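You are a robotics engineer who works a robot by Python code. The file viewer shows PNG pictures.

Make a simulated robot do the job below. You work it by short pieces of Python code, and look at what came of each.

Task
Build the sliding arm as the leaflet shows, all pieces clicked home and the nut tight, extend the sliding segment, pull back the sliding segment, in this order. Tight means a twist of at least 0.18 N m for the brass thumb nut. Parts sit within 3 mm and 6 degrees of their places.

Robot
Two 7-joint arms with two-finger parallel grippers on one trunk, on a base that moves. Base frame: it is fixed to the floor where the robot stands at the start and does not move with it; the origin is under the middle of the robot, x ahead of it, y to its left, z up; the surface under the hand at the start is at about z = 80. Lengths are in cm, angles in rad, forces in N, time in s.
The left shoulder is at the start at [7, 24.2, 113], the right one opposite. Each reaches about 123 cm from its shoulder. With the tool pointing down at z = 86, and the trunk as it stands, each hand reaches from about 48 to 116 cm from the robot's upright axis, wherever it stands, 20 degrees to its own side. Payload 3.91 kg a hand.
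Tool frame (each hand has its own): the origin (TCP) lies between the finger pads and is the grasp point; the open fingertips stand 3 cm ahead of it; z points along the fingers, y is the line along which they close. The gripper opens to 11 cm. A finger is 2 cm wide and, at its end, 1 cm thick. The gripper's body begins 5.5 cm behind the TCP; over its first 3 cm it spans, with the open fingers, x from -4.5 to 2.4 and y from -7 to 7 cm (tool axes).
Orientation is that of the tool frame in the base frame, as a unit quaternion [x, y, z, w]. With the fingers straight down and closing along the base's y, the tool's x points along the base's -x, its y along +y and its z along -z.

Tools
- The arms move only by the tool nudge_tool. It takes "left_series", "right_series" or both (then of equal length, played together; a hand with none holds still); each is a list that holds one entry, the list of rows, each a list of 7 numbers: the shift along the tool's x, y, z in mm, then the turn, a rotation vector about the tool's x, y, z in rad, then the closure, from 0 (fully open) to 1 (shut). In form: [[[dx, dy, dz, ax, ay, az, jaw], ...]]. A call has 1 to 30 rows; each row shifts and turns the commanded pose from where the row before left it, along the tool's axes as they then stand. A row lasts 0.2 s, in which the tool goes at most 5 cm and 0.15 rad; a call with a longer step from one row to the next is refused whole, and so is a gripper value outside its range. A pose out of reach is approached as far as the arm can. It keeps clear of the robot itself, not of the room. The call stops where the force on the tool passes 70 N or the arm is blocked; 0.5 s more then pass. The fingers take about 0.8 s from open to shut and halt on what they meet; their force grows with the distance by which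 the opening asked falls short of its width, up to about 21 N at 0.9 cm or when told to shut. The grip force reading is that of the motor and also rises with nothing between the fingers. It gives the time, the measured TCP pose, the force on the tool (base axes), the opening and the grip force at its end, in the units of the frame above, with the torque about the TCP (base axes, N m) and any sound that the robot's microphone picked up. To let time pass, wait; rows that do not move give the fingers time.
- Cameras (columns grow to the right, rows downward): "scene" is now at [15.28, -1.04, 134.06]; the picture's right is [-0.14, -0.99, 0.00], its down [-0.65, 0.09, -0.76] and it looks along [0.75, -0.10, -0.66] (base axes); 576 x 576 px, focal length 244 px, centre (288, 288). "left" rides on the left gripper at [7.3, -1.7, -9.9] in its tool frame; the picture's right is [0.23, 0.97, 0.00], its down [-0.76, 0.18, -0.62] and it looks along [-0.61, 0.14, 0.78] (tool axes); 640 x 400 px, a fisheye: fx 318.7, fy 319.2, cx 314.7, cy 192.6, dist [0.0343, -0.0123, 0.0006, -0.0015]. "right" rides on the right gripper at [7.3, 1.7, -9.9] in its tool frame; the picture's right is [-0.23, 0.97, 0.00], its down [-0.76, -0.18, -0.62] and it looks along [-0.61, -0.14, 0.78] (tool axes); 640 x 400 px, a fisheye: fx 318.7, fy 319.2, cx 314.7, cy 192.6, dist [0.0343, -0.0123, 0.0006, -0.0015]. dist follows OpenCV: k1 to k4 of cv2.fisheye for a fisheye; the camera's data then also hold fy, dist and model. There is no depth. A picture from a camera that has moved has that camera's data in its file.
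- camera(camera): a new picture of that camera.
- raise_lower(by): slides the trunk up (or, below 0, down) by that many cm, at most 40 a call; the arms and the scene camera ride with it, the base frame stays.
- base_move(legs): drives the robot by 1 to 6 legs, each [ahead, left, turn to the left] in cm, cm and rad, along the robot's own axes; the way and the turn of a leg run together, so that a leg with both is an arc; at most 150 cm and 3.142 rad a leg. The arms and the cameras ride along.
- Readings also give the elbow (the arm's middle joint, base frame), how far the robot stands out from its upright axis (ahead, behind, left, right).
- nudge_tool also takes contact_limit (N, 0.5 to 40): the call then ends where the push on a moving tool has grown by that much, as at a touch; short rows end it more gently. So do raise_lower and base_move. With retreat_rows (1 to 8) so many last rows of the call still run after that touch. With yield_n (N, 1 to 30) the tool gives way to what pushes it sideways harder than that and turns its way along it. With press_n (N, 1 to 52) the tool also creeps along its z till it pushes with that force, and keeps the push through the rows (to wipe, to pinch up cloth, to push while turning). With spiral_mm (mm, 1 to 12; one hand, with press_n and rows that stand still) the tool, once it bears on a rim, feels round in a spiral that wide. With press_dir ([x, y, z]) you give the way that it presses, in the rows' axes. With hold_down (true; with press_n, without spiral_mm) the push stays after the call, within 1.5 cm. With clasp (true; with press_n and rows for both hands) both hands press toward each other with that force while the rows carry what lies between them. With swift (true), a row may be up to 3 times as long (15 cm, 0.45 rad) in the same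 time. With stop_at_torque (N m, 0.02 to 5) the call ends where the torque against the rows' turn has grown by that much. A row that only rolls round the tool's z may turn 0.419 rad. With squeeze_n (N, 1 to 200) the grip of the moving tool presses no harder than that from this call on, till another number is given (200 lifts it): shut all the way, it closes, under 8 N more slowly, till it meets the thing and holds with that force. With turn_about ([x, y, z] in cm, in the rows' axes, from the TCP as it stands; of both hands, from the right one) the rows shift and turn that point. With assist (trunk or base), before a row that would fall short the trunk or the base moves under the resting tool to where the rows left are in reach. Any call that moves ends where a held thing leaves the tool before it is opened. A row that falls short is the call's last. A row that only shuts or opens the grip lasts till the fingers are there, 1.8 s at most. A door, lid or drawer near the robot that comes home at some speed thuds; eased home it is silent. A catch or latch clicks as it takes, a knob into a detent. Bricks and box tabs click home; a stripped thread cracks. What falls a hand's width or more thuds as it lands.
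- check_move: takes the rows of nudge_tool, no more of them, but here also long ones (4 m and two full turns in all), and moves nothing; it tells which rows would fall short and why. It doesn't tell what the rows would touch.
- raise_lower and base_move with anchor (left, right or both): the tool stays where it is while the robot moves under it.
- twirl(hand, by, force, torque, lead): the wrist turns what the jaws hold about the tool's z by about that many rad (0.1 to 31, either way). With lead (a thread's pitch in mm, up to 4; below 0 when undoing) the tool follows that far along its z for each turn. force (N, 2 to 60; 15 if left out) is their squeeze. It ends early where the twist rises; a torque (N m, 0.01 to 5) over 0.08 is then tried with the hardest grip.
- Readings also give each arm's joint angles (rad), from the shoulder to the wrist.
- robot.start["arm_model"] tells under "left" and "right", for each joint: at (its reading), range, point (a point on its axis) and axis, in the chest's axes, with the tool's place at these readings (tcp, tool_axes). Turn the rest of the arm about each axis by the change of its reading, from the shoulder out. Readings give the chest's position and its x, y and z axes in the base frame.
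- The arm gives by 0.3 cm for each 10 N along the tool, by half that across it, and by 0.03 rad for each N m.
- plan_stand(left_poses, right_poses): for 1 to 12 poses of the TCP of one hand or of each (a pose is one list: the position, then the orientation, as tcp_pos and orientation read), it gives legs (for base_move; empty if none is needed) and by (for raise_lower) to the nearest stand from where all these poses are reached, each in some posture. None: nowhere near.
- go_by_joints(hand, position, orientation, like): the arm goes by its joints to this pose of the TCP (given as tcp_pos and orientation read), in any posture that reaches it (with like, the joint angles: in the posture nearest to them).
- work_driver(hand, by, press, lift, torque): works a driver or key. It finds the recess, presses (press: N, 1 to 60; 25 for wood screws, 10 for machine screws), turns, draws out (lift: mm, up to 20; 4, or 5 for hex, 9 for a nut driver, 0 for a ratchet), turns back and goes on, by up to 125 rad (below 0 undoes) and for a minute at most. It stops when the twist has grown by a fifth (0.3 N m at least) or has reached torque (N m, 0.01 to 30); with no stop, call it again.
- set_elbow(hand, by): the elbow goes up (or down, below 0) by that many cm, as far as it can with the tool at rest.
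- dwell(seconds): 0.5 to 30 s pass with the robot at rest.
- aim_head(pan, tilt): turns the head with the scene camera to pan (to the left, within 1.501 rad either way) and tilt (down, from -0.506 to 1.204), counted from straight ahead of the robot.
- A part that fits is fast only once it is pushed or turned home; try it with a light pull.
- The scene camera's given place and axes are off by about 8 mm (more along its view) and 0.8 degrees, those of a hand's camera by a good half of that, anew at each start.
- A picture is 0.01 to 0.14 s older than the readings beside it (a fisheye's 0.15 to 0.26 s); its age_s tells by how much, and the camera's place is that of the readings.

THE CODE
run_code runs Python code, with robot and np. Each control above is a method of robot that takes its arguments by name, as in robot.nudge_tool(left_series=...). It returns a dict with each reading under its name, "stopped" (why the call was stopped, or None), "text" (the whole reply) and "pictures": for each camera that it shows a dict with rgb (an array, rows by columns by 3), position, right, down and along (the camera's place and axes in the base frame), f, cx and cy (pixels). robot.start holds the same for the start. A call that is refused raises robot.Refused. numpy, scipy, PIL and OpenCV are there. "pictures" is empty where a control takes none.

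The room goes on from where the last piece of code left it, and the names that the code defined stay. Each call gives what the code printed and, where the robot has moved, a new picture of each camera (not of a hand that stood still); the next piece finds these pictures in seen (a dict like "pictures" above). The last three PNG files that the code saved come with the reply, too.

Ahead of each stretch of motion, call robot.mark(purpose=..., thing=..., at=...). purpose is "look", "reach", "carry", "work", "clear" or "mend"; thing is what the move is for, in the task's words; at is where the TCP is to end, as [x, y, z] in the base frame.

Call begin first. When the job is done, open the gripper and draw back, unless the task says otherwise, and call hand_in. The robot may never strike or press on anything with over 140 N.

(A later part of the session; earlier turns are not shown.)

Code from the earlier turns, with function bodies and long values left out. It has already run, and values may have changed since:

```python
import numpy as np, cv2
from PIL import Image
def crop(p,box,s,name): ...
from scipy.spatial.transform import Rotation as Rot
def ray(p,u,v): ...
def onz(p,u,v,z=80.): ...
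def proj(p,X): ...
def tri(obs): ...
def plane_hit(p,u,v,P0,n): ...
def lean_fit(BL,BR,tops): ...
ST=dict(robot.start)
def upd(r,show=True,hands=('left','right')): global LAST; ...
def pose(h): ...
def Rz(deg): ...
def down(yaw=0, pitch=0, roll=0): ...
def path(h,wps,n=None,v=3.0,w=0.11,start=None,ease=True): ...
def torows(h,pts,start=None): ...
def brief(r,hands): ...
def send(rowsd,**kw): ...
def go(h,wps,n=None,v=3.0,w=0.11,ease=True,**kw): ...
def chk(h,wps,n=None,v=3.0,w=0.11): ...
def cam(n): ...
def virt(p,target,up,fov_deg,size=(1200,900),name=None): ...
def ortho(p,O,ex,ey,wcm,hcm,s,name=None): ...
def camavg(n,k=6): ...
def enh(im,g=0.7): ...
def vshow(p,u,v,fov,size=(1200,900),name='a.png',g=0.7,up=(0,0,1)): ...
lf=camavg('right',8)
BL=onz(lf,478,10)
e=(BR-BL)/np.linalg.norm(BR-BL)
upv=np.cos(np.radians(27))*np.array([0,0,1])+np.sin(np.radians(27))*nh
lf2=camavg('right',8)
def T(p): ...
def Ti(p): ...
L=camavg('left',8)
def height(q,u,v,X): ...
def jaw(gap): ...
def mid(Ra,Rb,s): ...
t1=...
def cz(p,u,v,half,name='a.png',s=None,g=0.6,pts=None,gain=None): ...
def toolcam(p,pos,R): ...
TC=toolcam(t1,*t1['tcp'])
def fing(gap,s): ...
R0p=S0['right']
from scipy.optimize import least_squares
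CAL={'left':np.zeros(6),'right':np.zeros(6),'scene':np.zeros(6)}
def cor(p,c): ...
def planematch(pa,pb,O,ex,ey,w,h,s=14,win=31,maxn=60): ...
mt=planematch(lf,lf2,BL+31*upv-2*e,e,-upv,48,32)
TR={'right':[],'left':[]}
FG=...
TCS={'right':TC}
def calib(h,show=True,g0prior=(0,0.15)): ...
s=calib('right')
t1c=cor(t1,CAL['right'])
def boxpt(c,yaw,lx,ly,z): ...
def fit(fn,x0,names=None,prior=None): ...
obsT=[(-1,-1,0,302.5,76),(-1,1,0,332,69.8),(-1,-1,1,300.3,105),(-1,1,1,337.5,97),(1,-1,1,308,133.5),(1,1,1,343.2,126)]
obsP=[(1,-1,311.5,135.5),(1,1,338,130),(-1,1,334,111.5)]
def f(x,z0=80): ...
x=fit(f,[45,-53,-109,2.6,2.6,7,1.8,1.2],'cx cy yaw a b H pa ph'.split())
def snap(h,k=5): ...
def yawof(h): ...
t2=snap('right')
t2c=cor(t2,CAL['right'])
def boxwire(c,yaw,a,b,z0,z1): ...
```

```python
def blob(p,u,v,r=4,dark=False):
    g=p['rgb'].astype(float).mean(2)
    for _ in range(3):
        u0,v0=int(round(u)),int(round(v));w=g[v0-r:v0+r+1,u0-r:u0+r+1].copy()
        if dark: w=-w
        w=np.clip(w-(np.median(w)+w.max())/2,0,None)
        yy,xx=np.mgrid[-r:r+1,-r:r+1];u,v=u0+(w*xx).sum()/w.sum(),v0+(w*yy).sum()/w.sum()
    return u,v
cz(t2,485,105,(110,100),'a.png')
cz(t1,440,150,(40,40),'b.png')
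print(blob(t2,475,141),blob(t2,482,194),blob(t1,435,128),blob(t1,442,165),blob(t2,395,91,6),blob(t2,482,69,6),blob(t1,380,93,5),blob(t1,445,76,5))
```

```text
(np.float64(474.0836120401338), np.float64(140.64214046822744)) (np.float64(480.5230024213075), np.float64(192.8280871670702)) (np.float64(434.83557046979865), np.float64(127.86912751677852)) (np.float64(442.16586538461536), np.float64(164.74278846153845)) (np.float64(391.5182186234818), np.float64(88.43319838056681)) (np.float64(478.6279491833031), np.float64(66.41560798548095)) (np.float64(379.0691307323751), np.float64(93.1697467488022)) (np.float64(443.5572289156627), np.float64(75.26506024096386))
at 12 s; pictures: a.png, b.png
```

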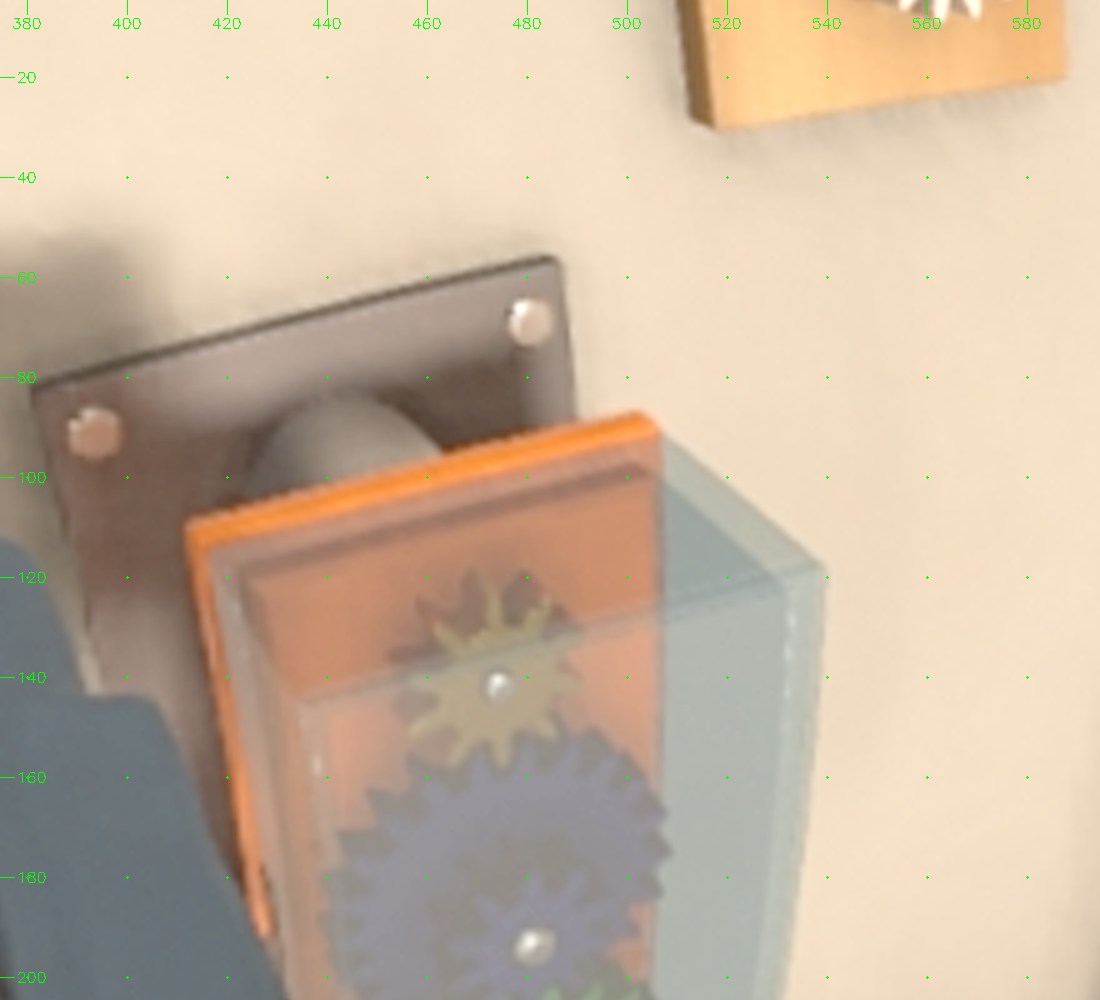

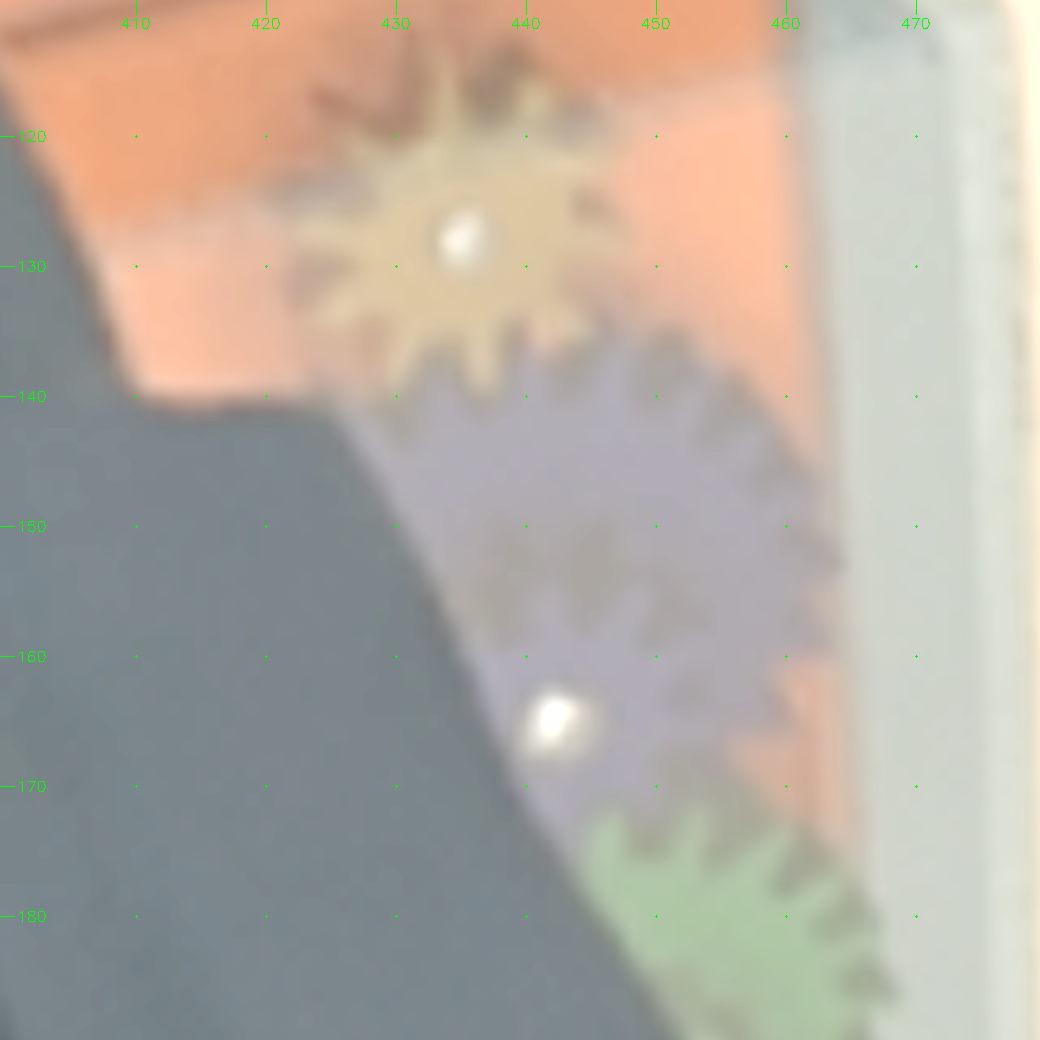

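```python
tr=TR['right']
tr[-5].append((t2,393.5,91));tr[-4].append((t2,480.5,69));tr[-2].append((t2,517.8,30.7));tr[-1].append((t2,588,19.8))
tr+=[[(t1,435.3,128.3),(t2,474.5,141.5)],[(t1,442.6,165.4),(t2,481.5,193.7)]]
tr+=[[(t1,300.3,105),(t2,275,110)],[(t1,337.5,97),(t2,332,97.3)],[(t1,343.2,126),(t2,341.3,140.5)],[(t1,311.5,135.5),(t2,292.3,156.7)],[(t1,338,130),(t2,333.5,148)],[(t1,302.5,76),(t2,286,68.5)]]
FG['right']+=[(4.61,1,1,356.5,115),(4.61,-1,-1,262,172.5)]
s=calib('right')
for t in tr[-13:]: print(tri([(cor(p,CAL['right']),u,v) for p,u,v in t]))
t1c=cor(t1,CAL['right']);t2c=cor(t2,CAL['right'])
obsT2=[(-1,-1,0,286,68.5),(-1,1,0,327.5,59),(-1,-1,1,275,110),(-1,1,1,332,97.3),(1,-1,1,288.5,151.5),(1,1,1,341.3,140.5)]
def f(x):
    cx,cy,yaw,a,b,H,z0=x;r=[]
    for pc,ob in((t1c,obsT),(t2c,obsT2)):
        for sx,sy,t,u,v in ob: r+=list(proj(pc,boxpt((cx,cy),yaw,sx*a/2,sy*b/2,z0+t*H))-[u,v])
    return np.array(r+[(z0-80)/1.0])
x=fit(f,[45,-53,-109,2.6,2.6,7,80],'cx cy yaw a b H z0'.split())
```

```text
x [0.222, -0.4146, 0.3128, -0.0266, 0.0054, 0.0062, 0.1667, -0.066, -0.0044]
sd [0.0417, 0.0862, 0.0785, 0.0028, 0.0025, 0.0017, 0.0269, 0.119, 0.0153]
rms 0.4670650814570388 finger res [-0.5, 0.1, 0.3, 0.1, 0.1, 0.2, 0.7, -0.8, -0.2, -0.3, 0.8, 0.1, -1.3, 0.1, -1.8, -0.1, 0.6, 0.1, -0.1, 0.4]
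tool-frame cam [ 7.36  1.95 -9.36]
(array([ 49.94, -59.78,  79.51]), [array([-0.2, -0.8]), array([ 1.1, -0. ]), array([ 0.5, -0.6])])
(array([ 56.6 , -61.22,  79.84]), [array([-0.1, -0.2]), array([0.8, 0.1]), array([-0.7, -0.4])])
(array([ 64.33, -56.51,  83.7 ]), [array([ 0., -0.]), array([0., 0.])])
(array([ 60.42, -59.6 ,  80.05]), [array([-0.1,  0.3]), array([ 0.4, -0. ]), array([-1.1, -0.3])])
(array([ 67.07, -60.93,  80.67]), [array([-0. , -0.1]), array([0.3, 0.1]), array([-0.3, -0.2])])
(array([ 52.75, -61.51,  86.68]), [array([-0.,  0.]), array([ 0. , -0.1])])
(array([ 51.98, -64.56,  87.8 ]), [array([-0.1,  0.2]), array([ 0.2, -0.2])])
(array([ 44.58, -53.73,  87.54]), [array([0.1, 0.4]), array([-0.1, -0.6])])
(array([ 47.28, -54.42,  88.12]), [array([0.1, 0.6]), array([-0.2, -0.9])])
(array([ 46.51, -56.53,  88.29]), [array([-0., -0.]), array([0., 0.])])
(array([ 44.33, -55.64,  88.98]), [array([0.1, 0.1]), array([-0.2, -0.2])])
(array([ 46.2 , -56.21,  89.09]), [array([0.2, 0.1]), array([-0.3, -0.1])])
(array([ 44.41, -54.03,  80.15]), [array([-0.2,  0.5]), array([ 0.2, -0.6])])
fit {'cx': 45.38, 'cy': -55.5, 'yaw': -109.9, 'a': 2.46, 'b': 2.81, 'H': 6.52, 'z0': 80.7} 
 sd [0.06, 0.09, 0.3, 0.04, 0.04, 0.11, 0.29] 
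 res [-0.6, 0.6, -0.1, 0.5, 0.0, 0.6, 0.0, 1.0, -0.2, 0.1, -0.0, 0.7, -0.9, -0.6, -0.8, -0.5, 0.5, -0.4, 0.4, -0.2, 0.5, -0.6, 0.4, -0.1, 0.7]
at 12 s; pictures: none, as the robot has not moved
```

```python
def hold(h,j,n=1): return [[0,0,0,0,0,0,float(j)]]*n
def reach_grip(h,pos,R,j_open=None,v=2.5,**kw):
    rows=torows(h,path(h,[(pos,R,j_open)],v=v))
    rows+=hold(h,rows[-1][6],1)+hold(h,1.0,1)
    return send({h:rows},**kw)
r=reach_grip('right',(45.4,-55.5,86.2),down(-109.9))
print(yawof('right'))
t3=snap('right');t3c=cor(t3,CAL['right'])
cz(t3,305,160,100,'a.png',g=0.5)
```

```text
t=14.3 stopped=None
 right: pos [45.31, -55.54, 86.15] q [0.82, 0.573, -0.001, -0.003] F [1.0, 0.6, 2.3] T [0.01, -0.04, -0.02] gap 2.75 gf 20.8
  | right joints allow a turn about the tool's z of: [3.665, -2.269]
(np.float64(-110.11), array([-0.29,  0.22]))
at 14 s; pictures: scene, right, a.png
```

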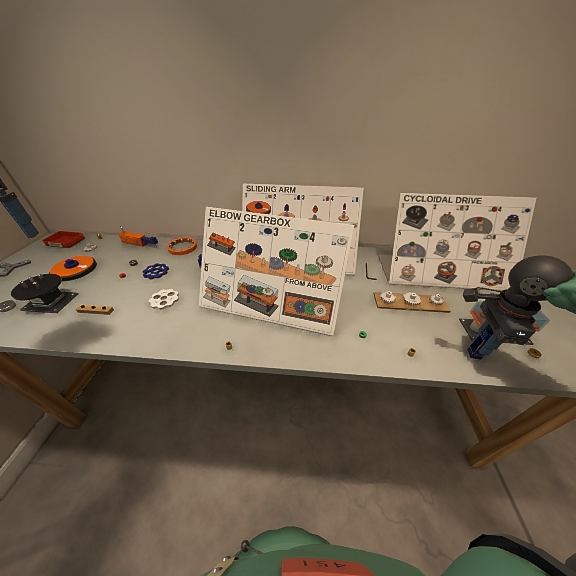

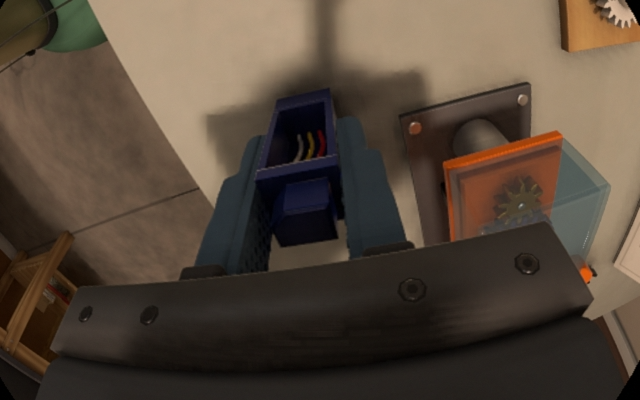

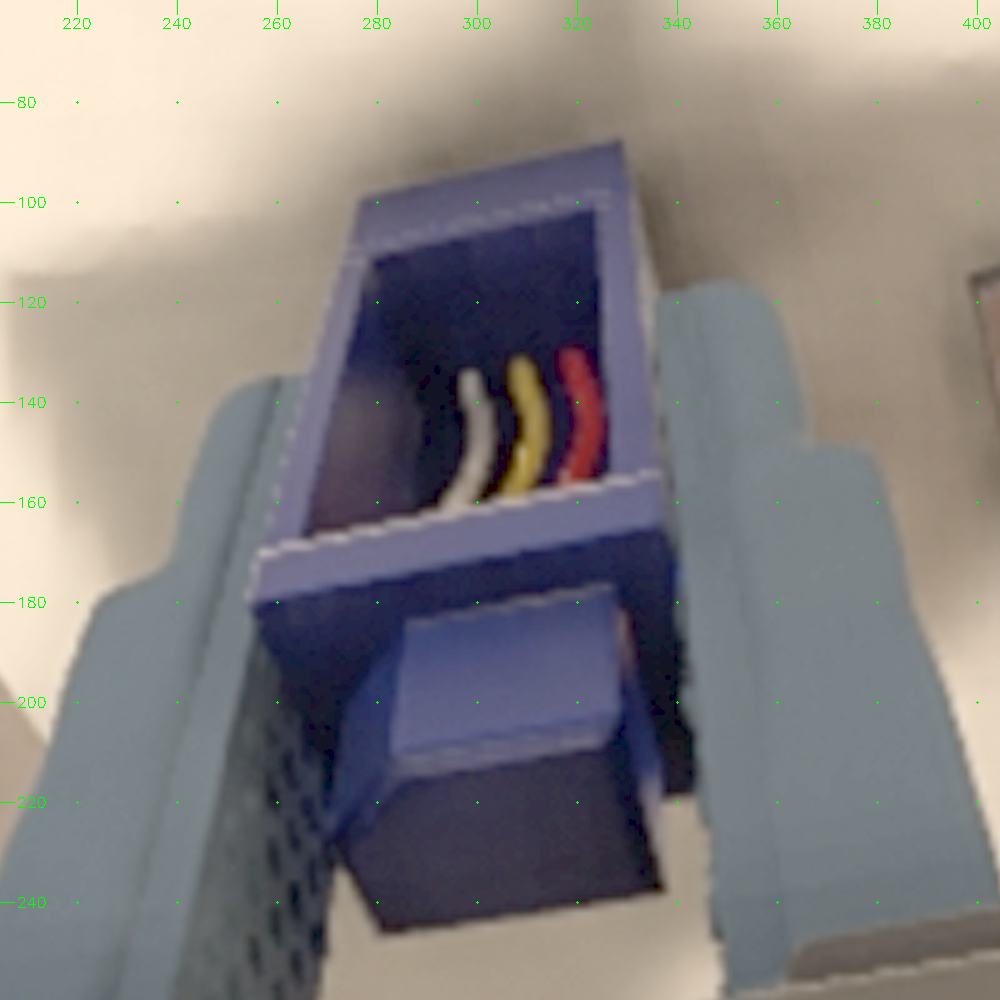

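```python
cz(t3,500,130,(110,100),'a.png')
tr=TR['right']
print([ (len(t),t[0][1:]) for t in tr[-13:]])
```

```text
[(3, (20, 62.7)), (3, (31, 98.3)), (2, (54.2, 138.3)), (3, (45.3, 113.5)), (3, (57.8, 148.3)), (2, (435.3, 128.3)), (2, (442.6, 165.4)), (2, (300.3, 105)), (2, (337.5, 97)), (2, (343.2, 126)), (2, (311.5, 135.5)), (2, (338, 130)), (2, (302.5, 76))]
at 14 s; pictures: a.png
```

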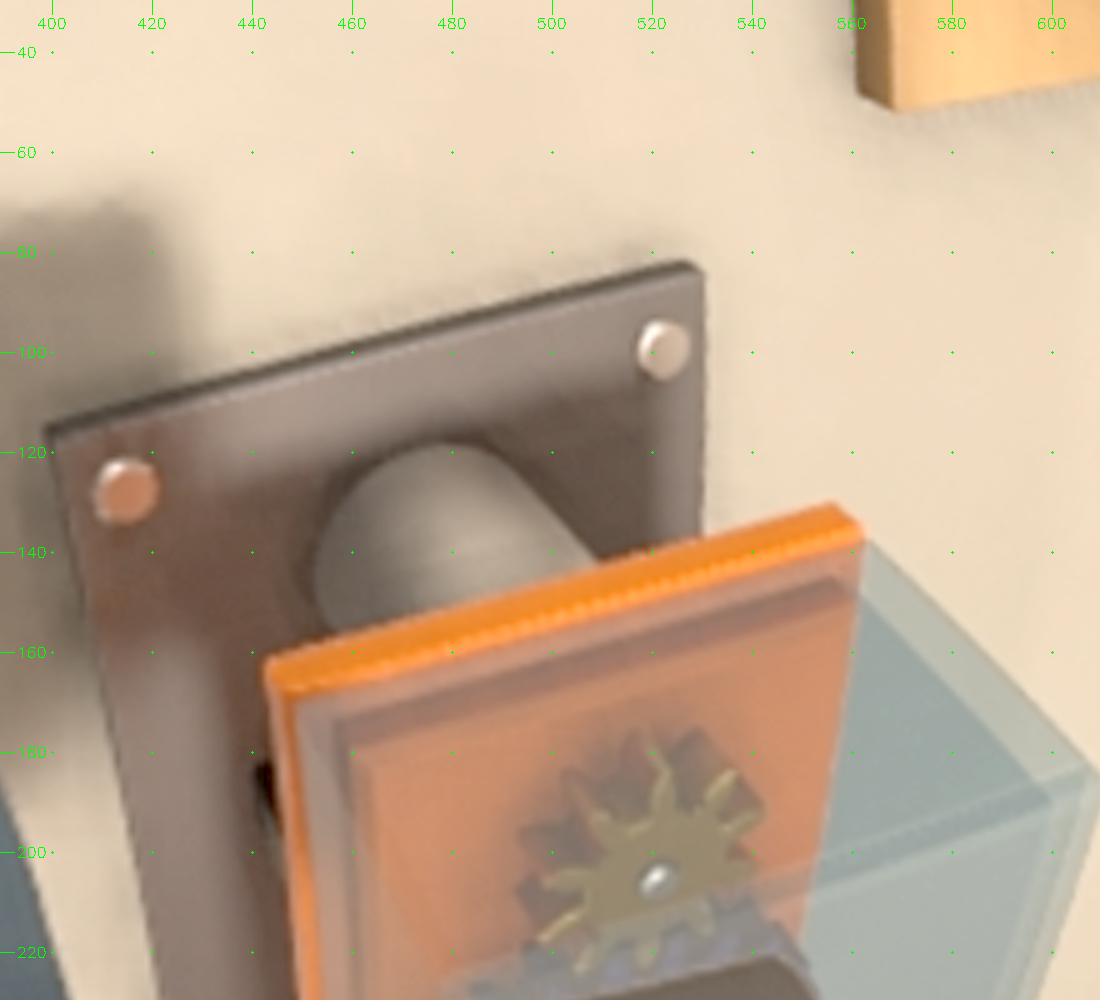

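```python
tr[-13].append((t3,415,127.8));tr[-12].append((t3,522.5,99.7));tr[-10].append((t3,568.5,52));tr[-8].append((t3,521.2,205.7))
def camray(p,u,v):
    q=dict(p);q['right'],q['down'],q['along']=np.eye(3);return ray(q,u,v)
def calib2(h,sp=0.05,sr=0.002,extra=None,show=True):
    pics=[];
    for t in TR[h]:
        for p,u,v in t:
            if not any(p is q for q in pics): pics.append(p)
    idx=lambda p:[i for i,q in enumerate(pics) if q is p][0]
    pi=np.array([idx(p) for t in TR[h] for p,u,v in t]);ti=np.array([k for k,t in enumerate(TR[h]) for _ in t])
    dc=np.array([camray(p,u,v) for t in TR[h] for p,u,v in t]);nT=len(TR[h])
    def geo(x):
        cs=[cor(p,x[:6]+x[9+6*i:15+6*i]) for i,p in enumerate(pics)]
        O=np.array([c['position'] for c in cs])[pi];M=np.array([[c['right'],c['down'],c['along']] for c in cs])[pi]
        d=np.einsum('ni,nij->nj',dc,M);Pm=np.eye(3)-d[:,:,None]*d[:,None,:]
        A=np.zeros((nT,3,3));b=np.zeros((nT,3));np.add.at(A,ti,Pm);np.add.at(b,ti,np.einsum('nij,nj->ni',Pm,O))
        X=np.linalg.solve(A,b[...,None])[...,0];w=X[ti]-O;w/=np.linalg.norm(w,axis=1)[:,None]
        return X,(w-d)*319
    def res(x):
        c=x[:6];r=[];tc=cor(TCS[h],c)
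        for gap,s,sx,u,v in FG[h]:
            r+=list((proj(tc,[sx*(1+x[8]),s*(gap/2+x[6]),3+x[7]])-[u,v])/0.7)
        X,e_=geo(x)
        r=np.r_[r,e_.ravel()/0.5,c[:3]/0.35,c[3:]/0.006,(x[6]-0.17)/0.05,x[7]/0.1,x[8]/0.03,(x[9:].reshape(-1,6)/np.array([sp]*3+[sr]*3)).ravel()]
        if extra: r=np.r_[r,extra(X)]
        return r
    s=least_squares(res,np.r_[np.zeros(6),0.17,0,0,np.zeros(6*len(pics))],loss='soft_l1',f_scale=2)
    sd=np.sqrt(np.diag(np.linalg.inv(s.jac.T@s.jac)));CAL[h]=s.x[:6]
    X,e_=geo(s.x)
    if show:
        print('x',s.x[:9].round(4).tolist());print('sd',sd[:9].round(4).tolist());print('cost',s.cost,'px rms',np.sqrt((e_**2).sum(1).mean()),'finger res',(s.fun[:2*len(FG[h])]*0.7).round(1).tolist())
        print('tool-frame cam',cor(TCS[h],CAL[h])['position'],'pose dev',(s.x[9:].reshape(-1,6)*[1,1,1,57.3,57.3,57.3]).round(2).tolist())
    return X
X=calib2('right');print(X[-13:])
obsT3=[(-1,-1,0,276.5,99),(-1,1,0,329.3,87.5),(-1,-1,1,254.3,180),(-1,1,1,337.8,164.5)]
tcr=cor(TCS['right'],CAL['right'])
def tpt(x0,y0,yaw,lx,ly,z):
    a=np.radians(yaw);return np.array([x0+lx*np.cos(a)-ly*np.sin(a),y0+lx*np.sin(a)+ly*np.cos(a),z])
def f(x):
    xf,y0,b,zb,zt,xf2=x;r=[]
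    for sx,sy,t,u,v in obsT3: r+=list(proj(tcr,[xf2 if t else xf,y0+sy*b/2,zt if t else zb])-[u,v])
    return np.array(r+[(b-2.8)/0.02,(xf-xf2)/0.05])
x=fit(f,[1.2,0,2.8,6,-1,1.2],'xfront y0 b zbottom ztop xfront_top'.split())
```

```text
x [0.2673, -0.1573, 0.4935, -0.0082, 0.0025, 0.0001, 0.1296, -0.0905, -0.0204]
sd [0.0371, 0.0883, 0.1204, 0.0039, 0.0024, 0.002, 0.0263, 0.1087, 0.013]
cost 17.989269674795576 px rms 0.1384052547458219 finger res [-0.2, -0.3, 0.2, -0.0, 0.3, 0.2, 0.8, -0.5, -0.4, -0.8, 0.1, -0.0, -0.5, 0.3, -1.0, 0.3, 0.5, 0.2, -0.0, 0.3]
tool-frame cam [ 7.05  1.93 -9.38] pose dev [[0.03, 0.03, 0.05, -0.09, 0.11, -0.01], [-0.02, -0.01, -0.05, 0.06, -0.0, -0.02], [0.0, 0.01, -0.0, -0.02, -0.01, -0.01], [-0.01, 0.04, 0.02, -0.1, -0.03, -0.05], [-0.04, -0.09, -0.02, 0.11, -0.07, -0.03], [0.06, 0.02, -0.0, -0.04, 0.06, 0.05]]
[[ 49.86 -58.96  80.55]
 [ 56.29 -60.44  80.66]
 [ 64.01 -56.15  84.02]
 [ 60.05 -58.96  80.69]
 [ 66.64 -60.37  81.07]
 [ 52.72 -61.45  86.38]
 [ 51.97 -64.65  87.31]
 [ 44.49 -53.71  87.31]
 [ 47.14 -54.55  87.5 ]
 [ 46.31 -56.84  87.4 ]
 [ 44.18 -55.73  88.55]
 [ 46.02 -56.45  88.39]
 [ 44.45 -53.75  80.35]]
fit {'xfront': 1.3, 'y0': 0.02, 'b': 2.8, 'zbottom': 6.01, 'ztop': -0.99, 'xfront_top': 1.33} 
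 sd [0.05, 0.02, 0.01, 0.13, 0.07, 0.05] 
 res [-0.8, 0.0, -0.4, -0.2, 0.6, 0.3, 0.2, -0.2, -0.0, -0.5]
at 14 s; pictures: none, as the robot has not moved
```

```python
def go2(wl,wr,v=3.5,w=0.12,n=None,**kw):
    if n is None: n=max(len(path('left',wl,None,v,w)),len(path('right',wr,None,v,w)))
    return send({'left':torows('left',path('left',wl,n,v,w)),'right':torows('right',path('right',wr,n,v,w))},**kw)
robot.mark(purpose="carry",thing="long blue segment",at=[47,-38,121])
r=robot.raise_lower(by=15);upd(r,False);brief(r,['left','right'])
pl=pose('left')[0];pr=pose('right')[0]
r=go2([((64,24,124),down(-10))],[((47,-38,121),down(-45))])
print(ST['left_elbow'],ST['right_elbow'],ST['stands out'],ST['chest position'],ST['robot x, y, heading'])
print(Ti((18,35,0)))
```

```text
t=16.7 stopped=None
 left: pos [67.34, 48.61, 128.06] q [-0.001, 1.0, 0.0, -0.001] F [0.3, -0.3, 0.2] T [-0.01, 0.01, 0.01] gap 11.02 gf 0.2
 right: pos [45.39, -55.58, 101.22] q [0.82, 0.573, -0.002, -0.003] F [-0.3, 0.4, 0.5] T [-0.01, -0.04, -0.02] gap 2.75 gf 21.0
t=20.3 stopped=None
 left: pos [63.54, 24.23, 123.91] q [0.087, 0.996, -0.001, 0.001] F [-0.5, -0.5, -0.8] T [0.0, 0.03, 0.02] gap 11.02 gf 0.0
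 right: pos [46.91, -37.8, 120.99] q [0.382, 0.924, 0.0, 0.003] F [-0.1, 0.5, -0.3] T [0.01, -0.01, 0.01] gap 2.75 gf 21.0
  | left joints allow a turn about the tool's z of: [3.84, -2.269]
  | right joints allow a turn about the tool's z of: [4.363, -1.571]
[32.32, 60.01, 159.52] [17.54, -77.46, 129.67] [70.0, 27.0, 69.9, 86.0] [0.86, -0.21, 128.04] [-0.1, 0.05, 0.004]
[25.04 30.36  0.  ]
at 20 s; pictures: scene, right, left
```

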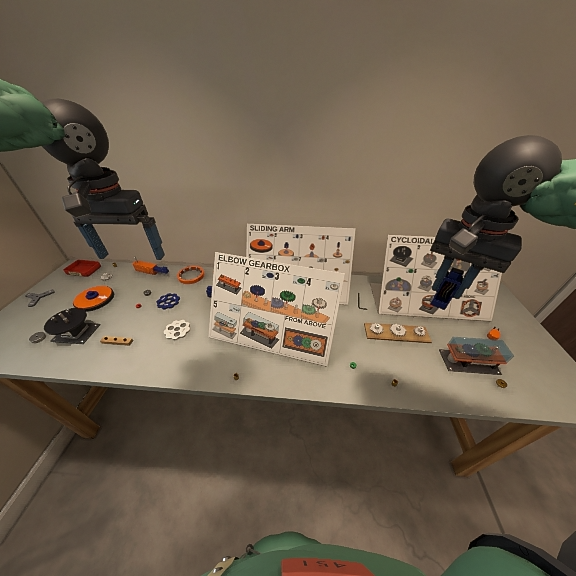

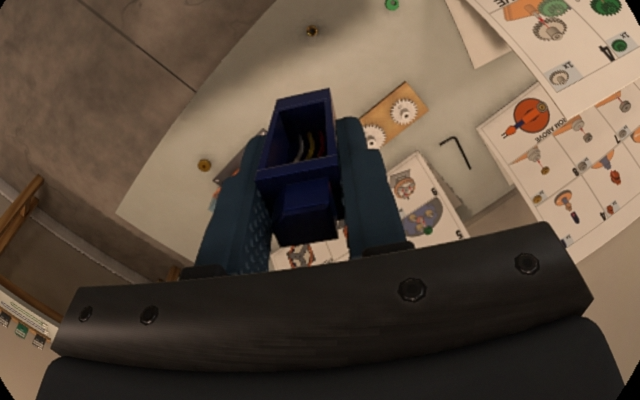

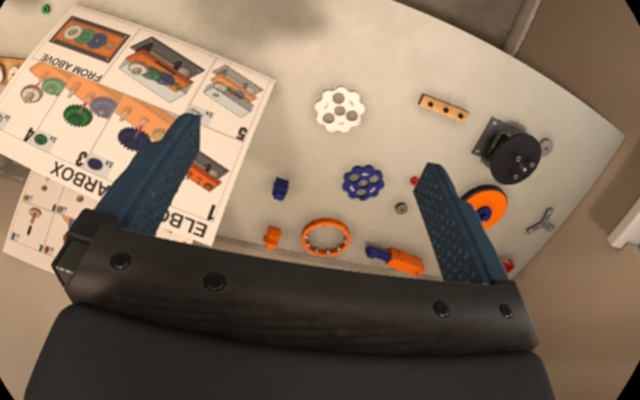

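```python
L['tcp']=(np.array(robot.start['left_tcp_pos']),Rot.from_quat(robot.start['left_orientation']))
l1=snap('left');s3=snap('scene',4)
robot.mark(purpose="reach",thing="short blue column",at=[83.5,65,124])
r=robot.base_move(legs=[[27.5,28.1,0.165]]);upd(r,False);brief(r,['left','right'])
print(ST['left_elbow'],ST['right_elbow'],ST['stands out'],ST['chest position'],ST['robot x, y, heading'])
l2=snap('left');s4=snap('scene',8)
crop(enh(l2['rgb']),(0,0,640,300),2.5,'a.png')
crop(enh(s4['rgb']),(150,200,450,380),5,'b.png')
```

```text
t=23.7 stopped=None
 left: pos [85.14, 63.25, 123.85] q [0.011, 1.0, -0.001, 0.0] F [-0.7, 0.0, 0.7] T [0.03, 0.01, -0.01] gap 11.02 gf 0.1
 right: pos [78.01, -0.57, 120.88] q [0.312, 0.95, 0.0, 0.002] F [0.3, 0.4, -0.8] T [-0.02, 0.01, 0.02] gap 2.75 gf 20.9
[48.62, 94.25, 159.88] [55.14, -44.19, 129.97] [70.2, 27.0, 69.9, 85.9] [26.86, 29.67, 127.93] [25.36, 29.68, 0.147]
at 24 s; pictures: scene, right, left, a.png, b.png
```

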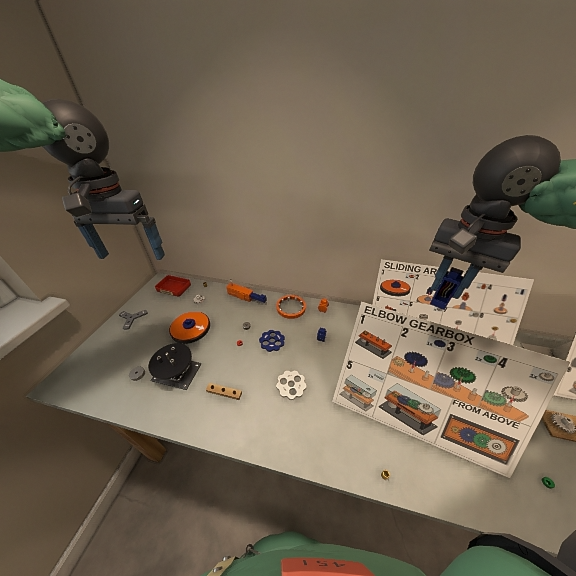

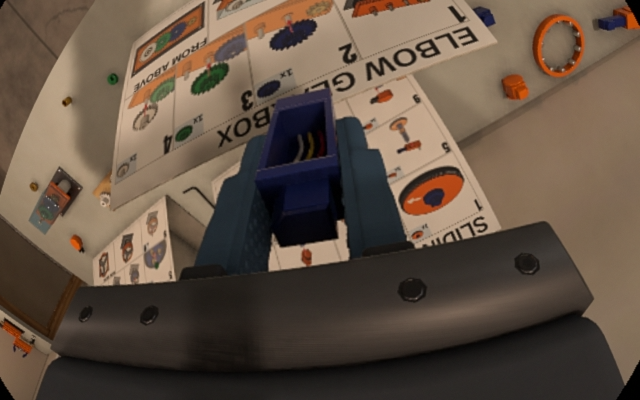

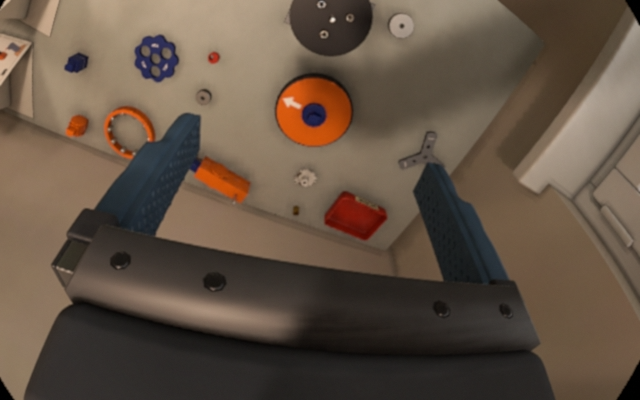

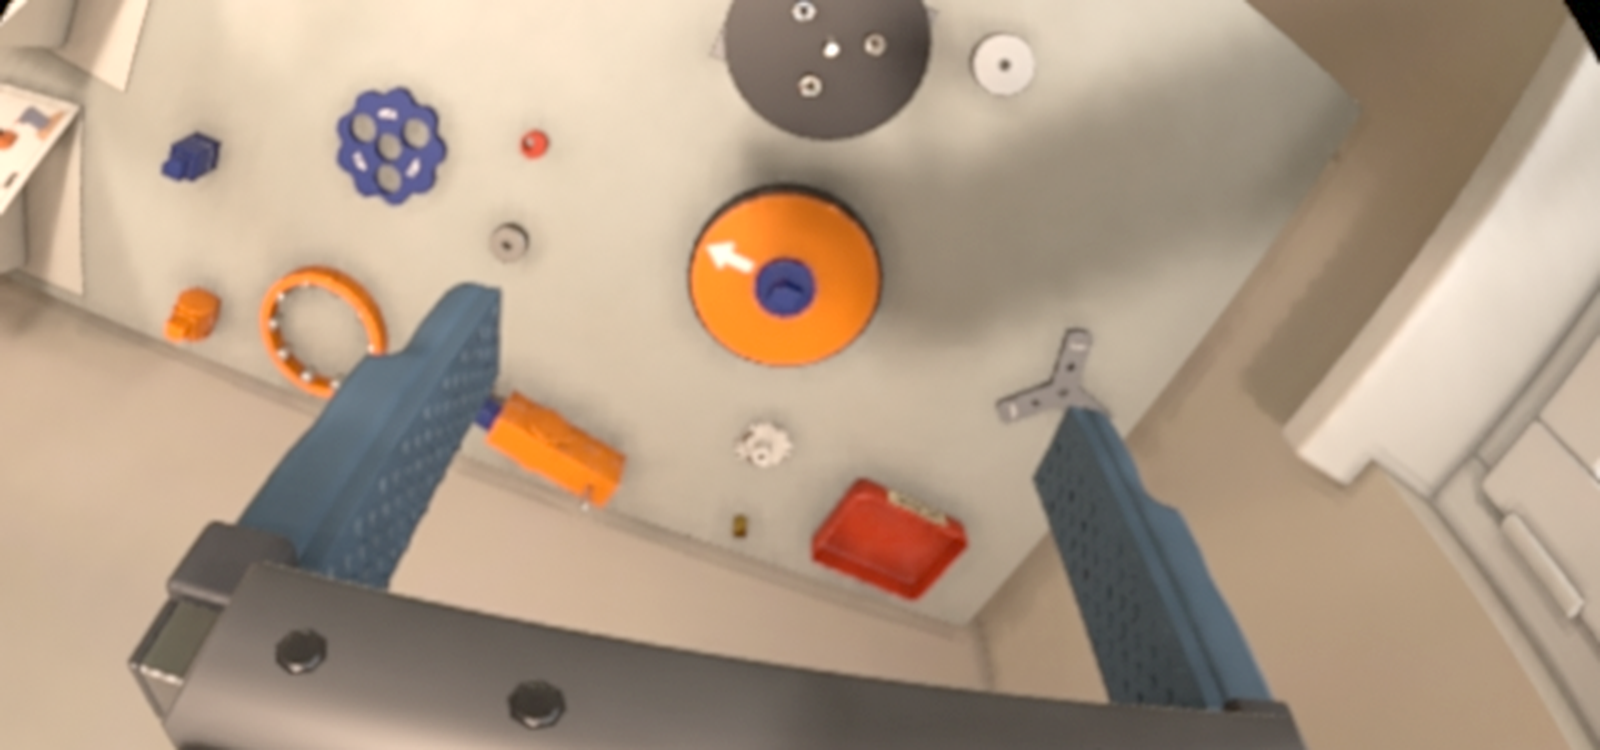

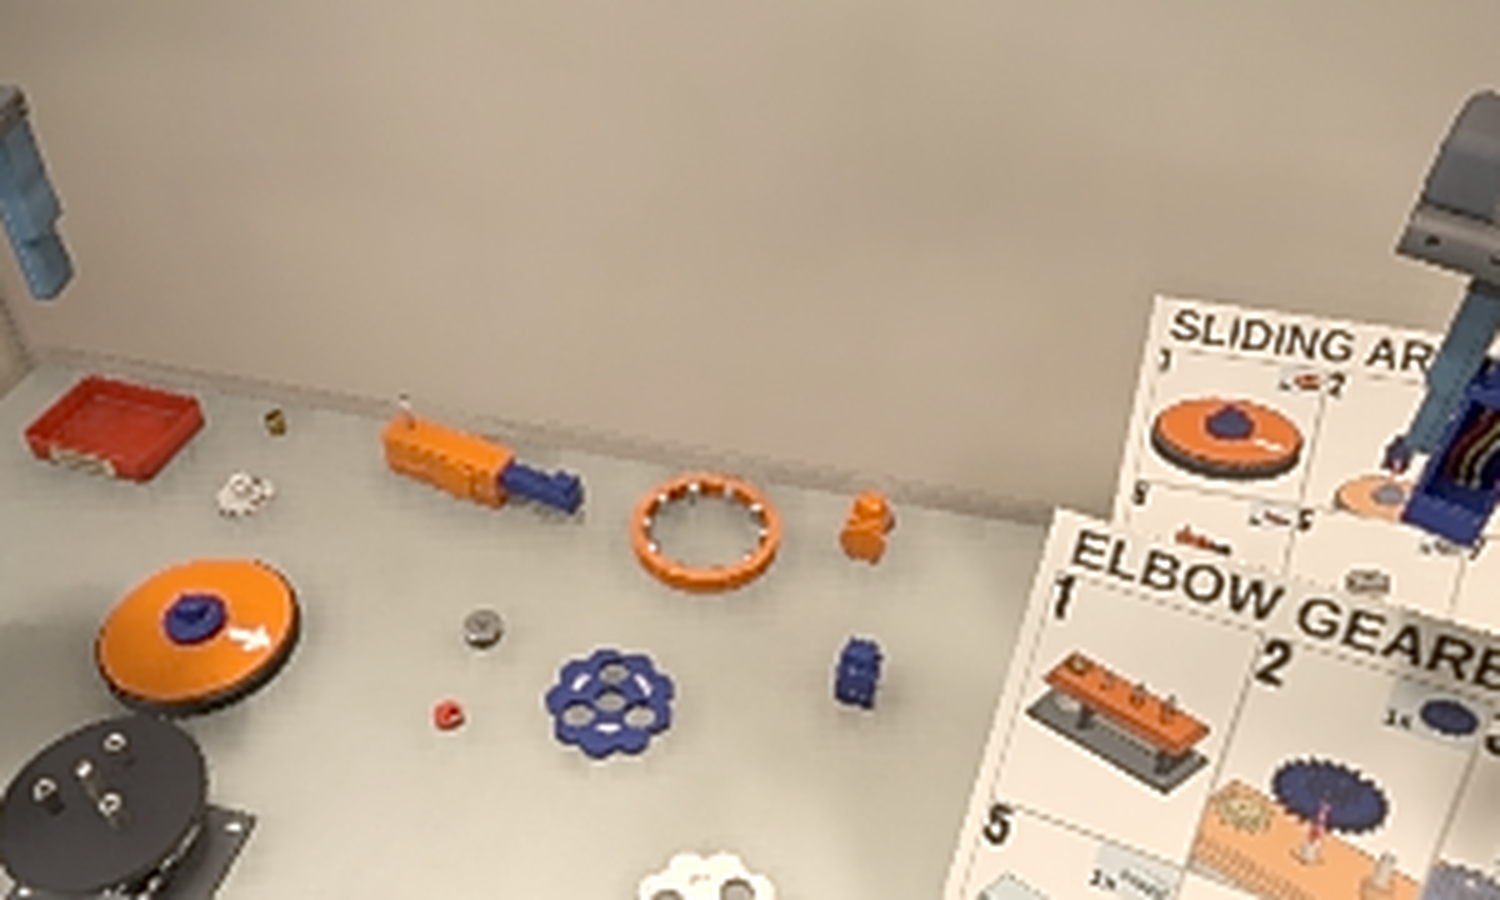

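```python
X,e_=tri([(l2,538,193),(s4,68,303)]);print('sill',X,T(X),e_)
X,e_=tri([(l2,514,173),(s4,68,303)]);print('sill',X,T(X),e_)
TCS['left']=toolcam(l2,*l2['tcp']);print({k:np.round(TCS['left'][k],4).tolist() for k in('position','right','down','along')})
def montage(items,half=16,s=11,name='a.png',cols=4,g=0.6):
    tiles=[]
    for it in items:
        p,u,v=it[:3];hf=half;u0,v0=int(round(u-hf)),int(round(v-hf))
        M=np.array([[s,0,(0.5-u0)*s-0.5],[0,s,(0.5-v0)*s-0.5]],float)
        im=np.ascontiguousarray(enh(cv2.warpAffine(p['rgb'],M,(2*hf*s,2*hf*s),flags=cv2.INTER_CUBIC),g))
        for x in range((u0//5+1)*5,u0+2*hf,5):
            Xp=int((x-u0+0.5)*s)
            if x%10==0: cv2.putText(im,str(x),(Xp-14,12),0,0.45,(0,200,0),1)
            for y in range((v0//5+1)*5,v0+2*hf,5): cv2.circle(im,(Xp,int((y-v0+0.5)*s)),2 if x%10==0 and y%10==0 else 1,(0,255,0),-1)
        for y in range((v0//10+1)*10,v0+2*hf,10): cv2.putText(im,str(y),(1,int((y-v0+0.5)*s)+4),0,0.45,(0,200,0),1)
        cv2.drawMarker(im,(int((u-u0+0.5)*s),int((v-v0+0.5)*s)),(255,0,255),0,10,1)
        im[-2:]=0;im[:,-2:]=0;tiles.append(im)
    while len(tiles)%cols: tiles.append(np.zeros_like(tiles[0]))
    Image.fromarray(np.vstack([np.hstack(tiles[i:i+cols]) for i in range(0,len(tiles),cols)])).save(name)
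montage([(L,199,115),(L,200,147),(L,429,163),(L,414,191),(L,256,221),(L,456,171),(L,395,178),(L,392,203),(l2,203,97),(l2,402,26),(l2,321,4),(l2,324,34)],name='a.png')
montage([(l1,401,208),(l1,547,146),(l1,432,102),(l1,460,112),(L,277,92),(L,300,101),(L,322,111),(l1,446,107),(l1,363,183),(L,206,184),(l2,156,58),(l2,333,19)],name='b.png')
```

```text
sill [102.72 112.28  88.71] [ 76.44 131.58  88.71] [array([-8.5, -3.9]), array([-6.9, -2.2])]
sill [ 98.37 103.67  91.92] [ 74.03 122.25  91.92] [array([4.5, 0.6]), array([3.4, 0.2])]
{'position': [7.2819, -1.8202, -9.7665], 'right': [0.226, 0.9741, -0.0009], 'down': [-0.7624, 0.1764, -0.6226], 'along': [-0.6065, 0.1414, 0.7825]}
at 24 s; pictures: a.png, b.png
```

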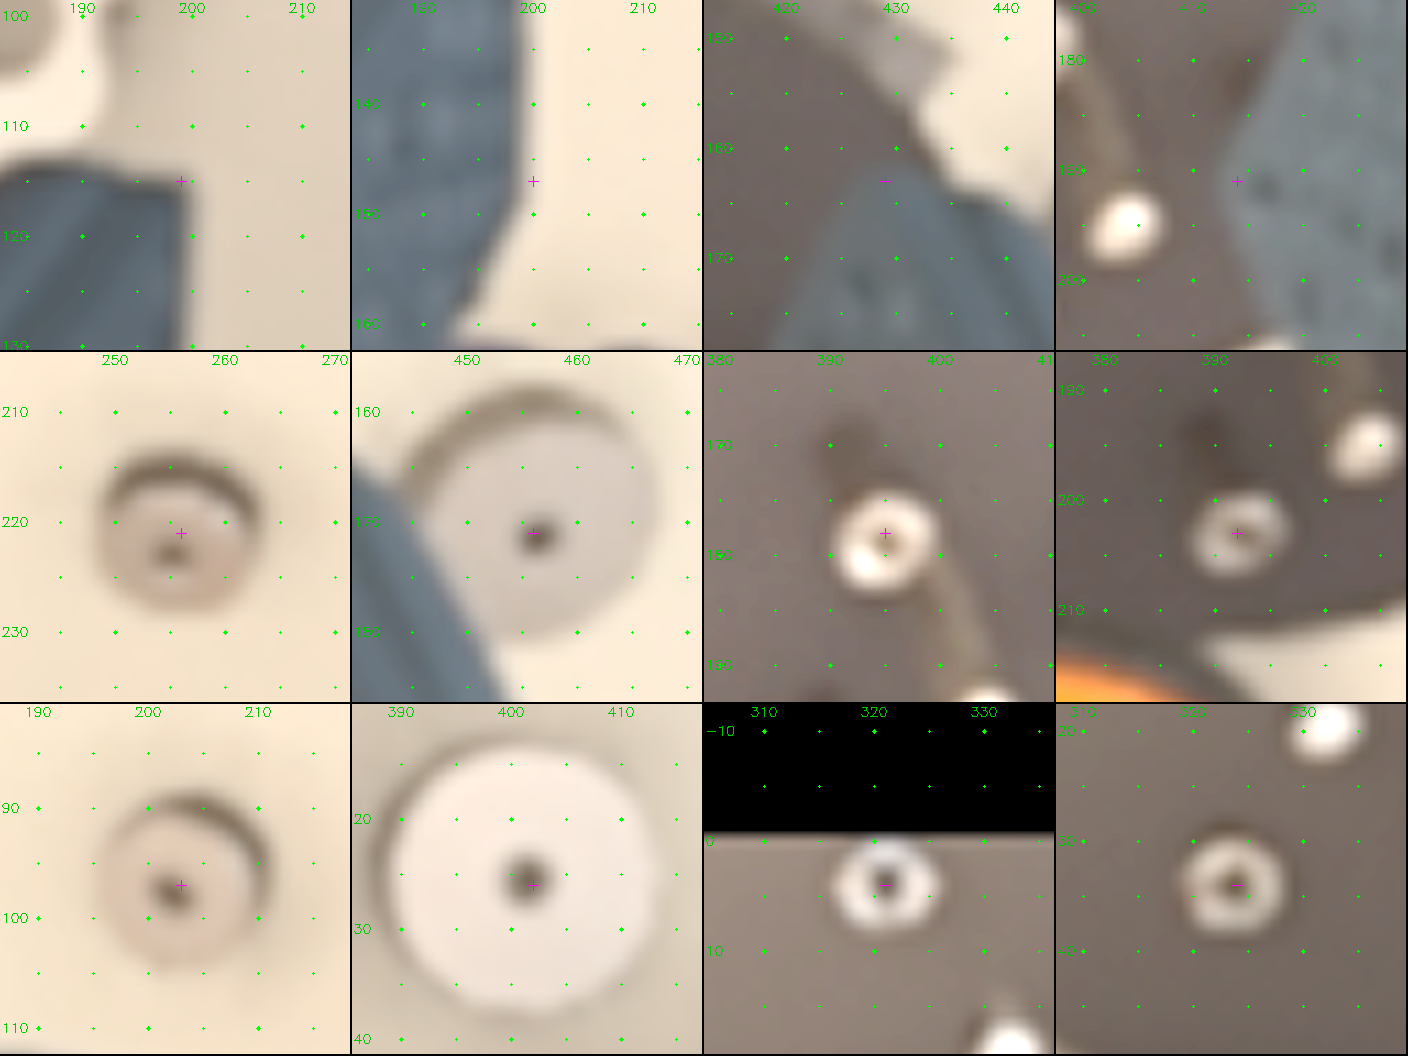

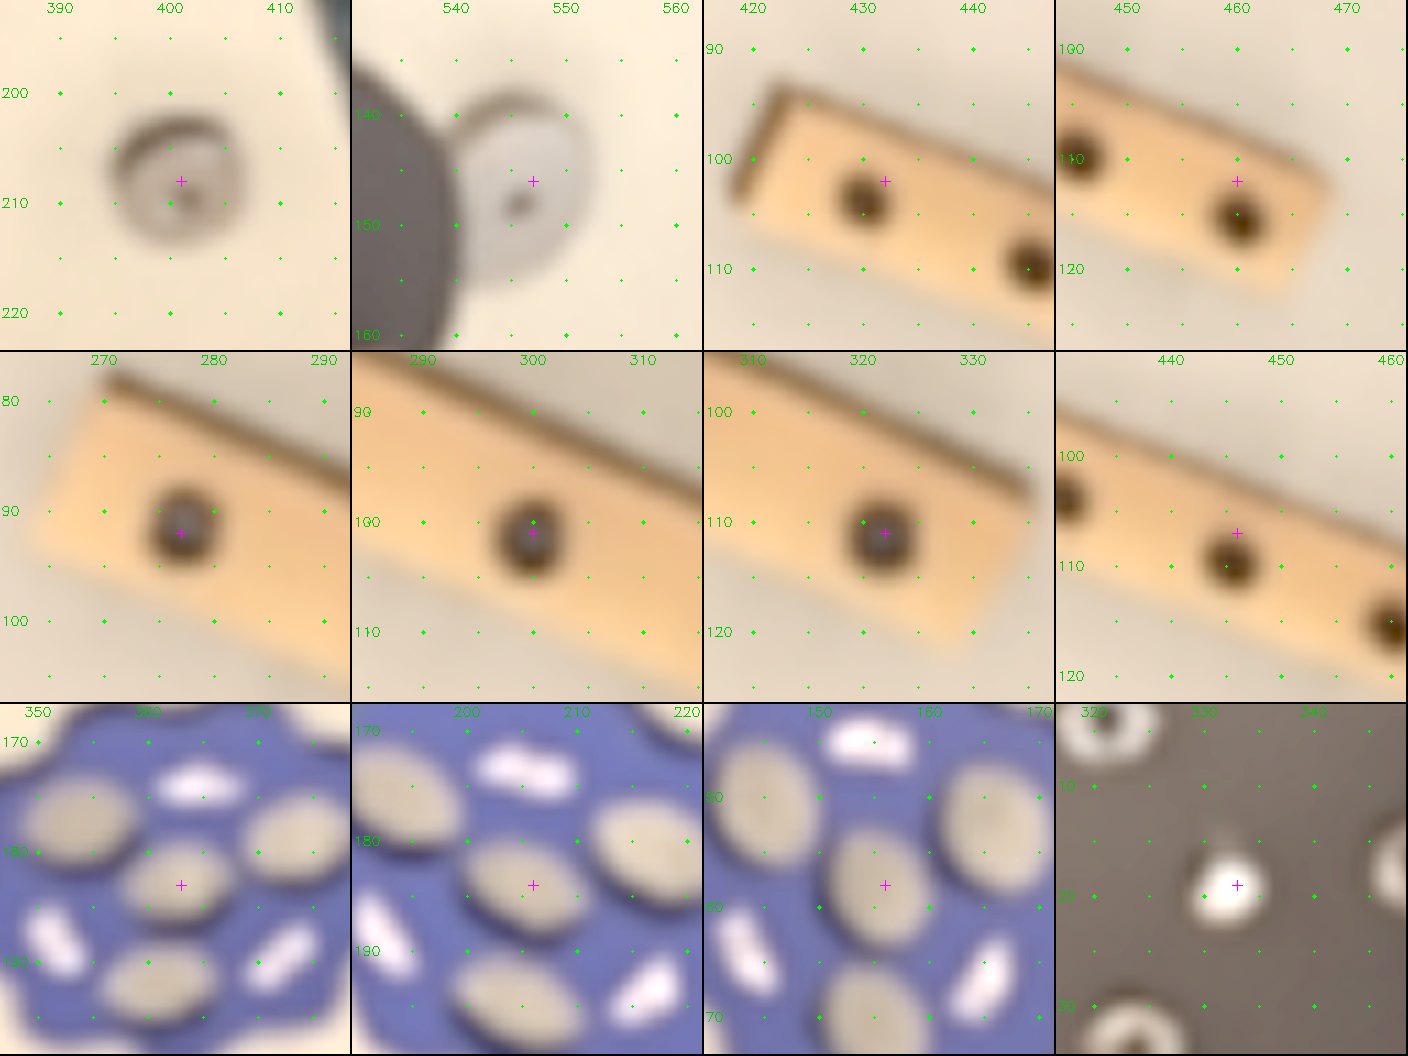

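```python
for p in (L,l1,l2,t1,t2,t3):
    q=toolcam(p,*p['tcp']);print({k:np.round(q[k],3).tolist() for k in('position','right','down','along')})
def nominal(h):
    s=1 if h=='right' else -1
    M=np.array([[-s*0.2262,0.9741,0.0],[-0.7613,-s*0.1768,-0.6238],[-0.6076,-s*0.1411,0.7816]])
    q=dict(l2);q['position']=np.array([7.31,s*1.70,-9.87]);q['right'],q['down'],q['along']=M;return q
TCS['left']=nominal('left');TCS['right']=nominal('right')
FG['left']=[(11.02,-1,1,200,114.8),(11.02,-1,-1,199,149.5),(11.02,1,1,428.7,160.3),(11.02,1,-1,412,191)]
TR['left']=[[(L,255.4,223.2),(l1,401.7,209.7),(l2,202.4,98)],[(L,456.3,171.4),(l1,545.7,148),(l2,401.4,25.6)],[(L,395,178.7),(l2,321.1,3.8)],[(L,392.3,203),(l2,323.6,34)],[(L,403.9,195.2),(l2,332.1,19.4)],
 [(L,277.3,91.6),(l1,430.1,103.8)],[(L,299.7,101.5),(l1,445.5,109.8)],[(L,321.7,111.4),(l1,460.1,115.6)],
 [(L,205.3,173.8),(l1,364.7,174),(l2,154.6,45.4)],[(L,192.6,188.7),(l1,351.4,188.2),(l2,143.5,64.3)],[(L,216.2,193.5),(l1,372,189.7),(l2,165,66.8)]]
X=calib2('left');print(X)
```

```text
{'position': [7.223, -1.636, -9.76], 'right': [0.226, 0.974, 0.001], 'down': [-0.763, 0.177, -0.622], 'along': [-0.606, 0.14, 0.783]}
{'position': [7.323, -1.788, -9.683], 'right': [0.226, 0.974, -0.0], 'down': [-0.762, 0.177, -0.622], 'along': [-0.606, 0.141, 0.783]}
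{'position': [7.282, -1.82, -9.767], 'right': [0.226, 0.974, -0.001], 'down': [-0.762, 0.176, -0.623], 'along': [-0.606, 0.141, 0.783]}
{'position': [7.29, 1.707, -9.86], 'right': [-0.224, 0.975, -0.002], 'down': [-0.76, -0.176, -0.626], 'along': [-0.61, -0.138, 0.78]}
{'position': [7.311, 1.646, -9.914], 'right': [-0.226, 0.974, -0.001], 'down': [-0.761, -0.178, -0.624], 'along': [-0.608, -0.14, 0.781]}
{'position': [7.393, 1.584, -9.917], 'right': [-0.227, 0.974, -0.001], 'down': [-0.76, -0.178, -0.625], 'along': [-0.609, -0.141, 0.781]}
x [0.0725, -0.2534, -0.5188, 0.0036, -0.0038, -0.0002, 0.1512, 0.0145, -0.0053]
sd [0.0811, 0.0939, 0.1556, 0.0045, 0.0045, 0.0025, 0.0481, 0.098, 0.0188]
cost 5.200836040360751 px rms 0.14201197883972436 finger res [0.1, -0.7, -0.2, 0.6, -0.7, 0.3, 0.9, -0.2]
tool-frame cam [  7.83  -1.75 -10.12] pose dev [[-0.0, -0.01, 0.0, 0.04, 0.0, 0.02], [0.0, 0.0, 0.01, -0.0, -0.01, 0.03], [0.0, 0.01, -0.01, -0.01, -0.02, -0.04]]
[[101.02  45.49  81.11]
 [ 81.67  76.5   81.2 ]
 [ 80.81  62.96  88.94]
 [ 84.87  64.17  88.94]
 [ 82.5   64.78  89.88]
 [ 75.36  45.45  81.51]
 [ 76.15  48.73  81.56]
 [ 76.93  52.04  81.55]
 [ 92.25  35.73  80.54]
 [ 96.01  33.43  80.56]
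 [ 96.08  37.85  80.63]]
at 24 s; pictures: none, as the robot has not moved
```

```python
l1c=cor(l1,CAL['left']);l2c=cor(l2,CAL['left']);Lc=cor(L,CAL['left'])
cz(l2,313,110,45,'a.png',g=0.5)
montage([(l1,281,189),(l2,76,63),(l1,272,237),(l2,77,126)],half=20,s=14,cols=2,name='b.png',g=0.45)
for n,o in dict(coltop=[(l1c,279,197),(l2c,69,68)],shtop=[(l1c,271,246),(l2c,71,132)],hub=[(Lc,363,246),(l2c,314,119)]).items():print(n,tri(o))
```

```text
coltop (array([96.24, 18.47, 84.19]), [array([ 0.1, -0.2]), array([-0.1,  0.2])])
shtop (array([110.32,  16.4 ,  84.67]), [array([ 0.4, -0.8]), array([-0.5,  0.8])])
hub (array([100.99,  66.06,  82.43]), [array([ 0.3, -0.1]), array([-0.4,  0.2])])
at 24 s; pictures: a.png, b.png
```

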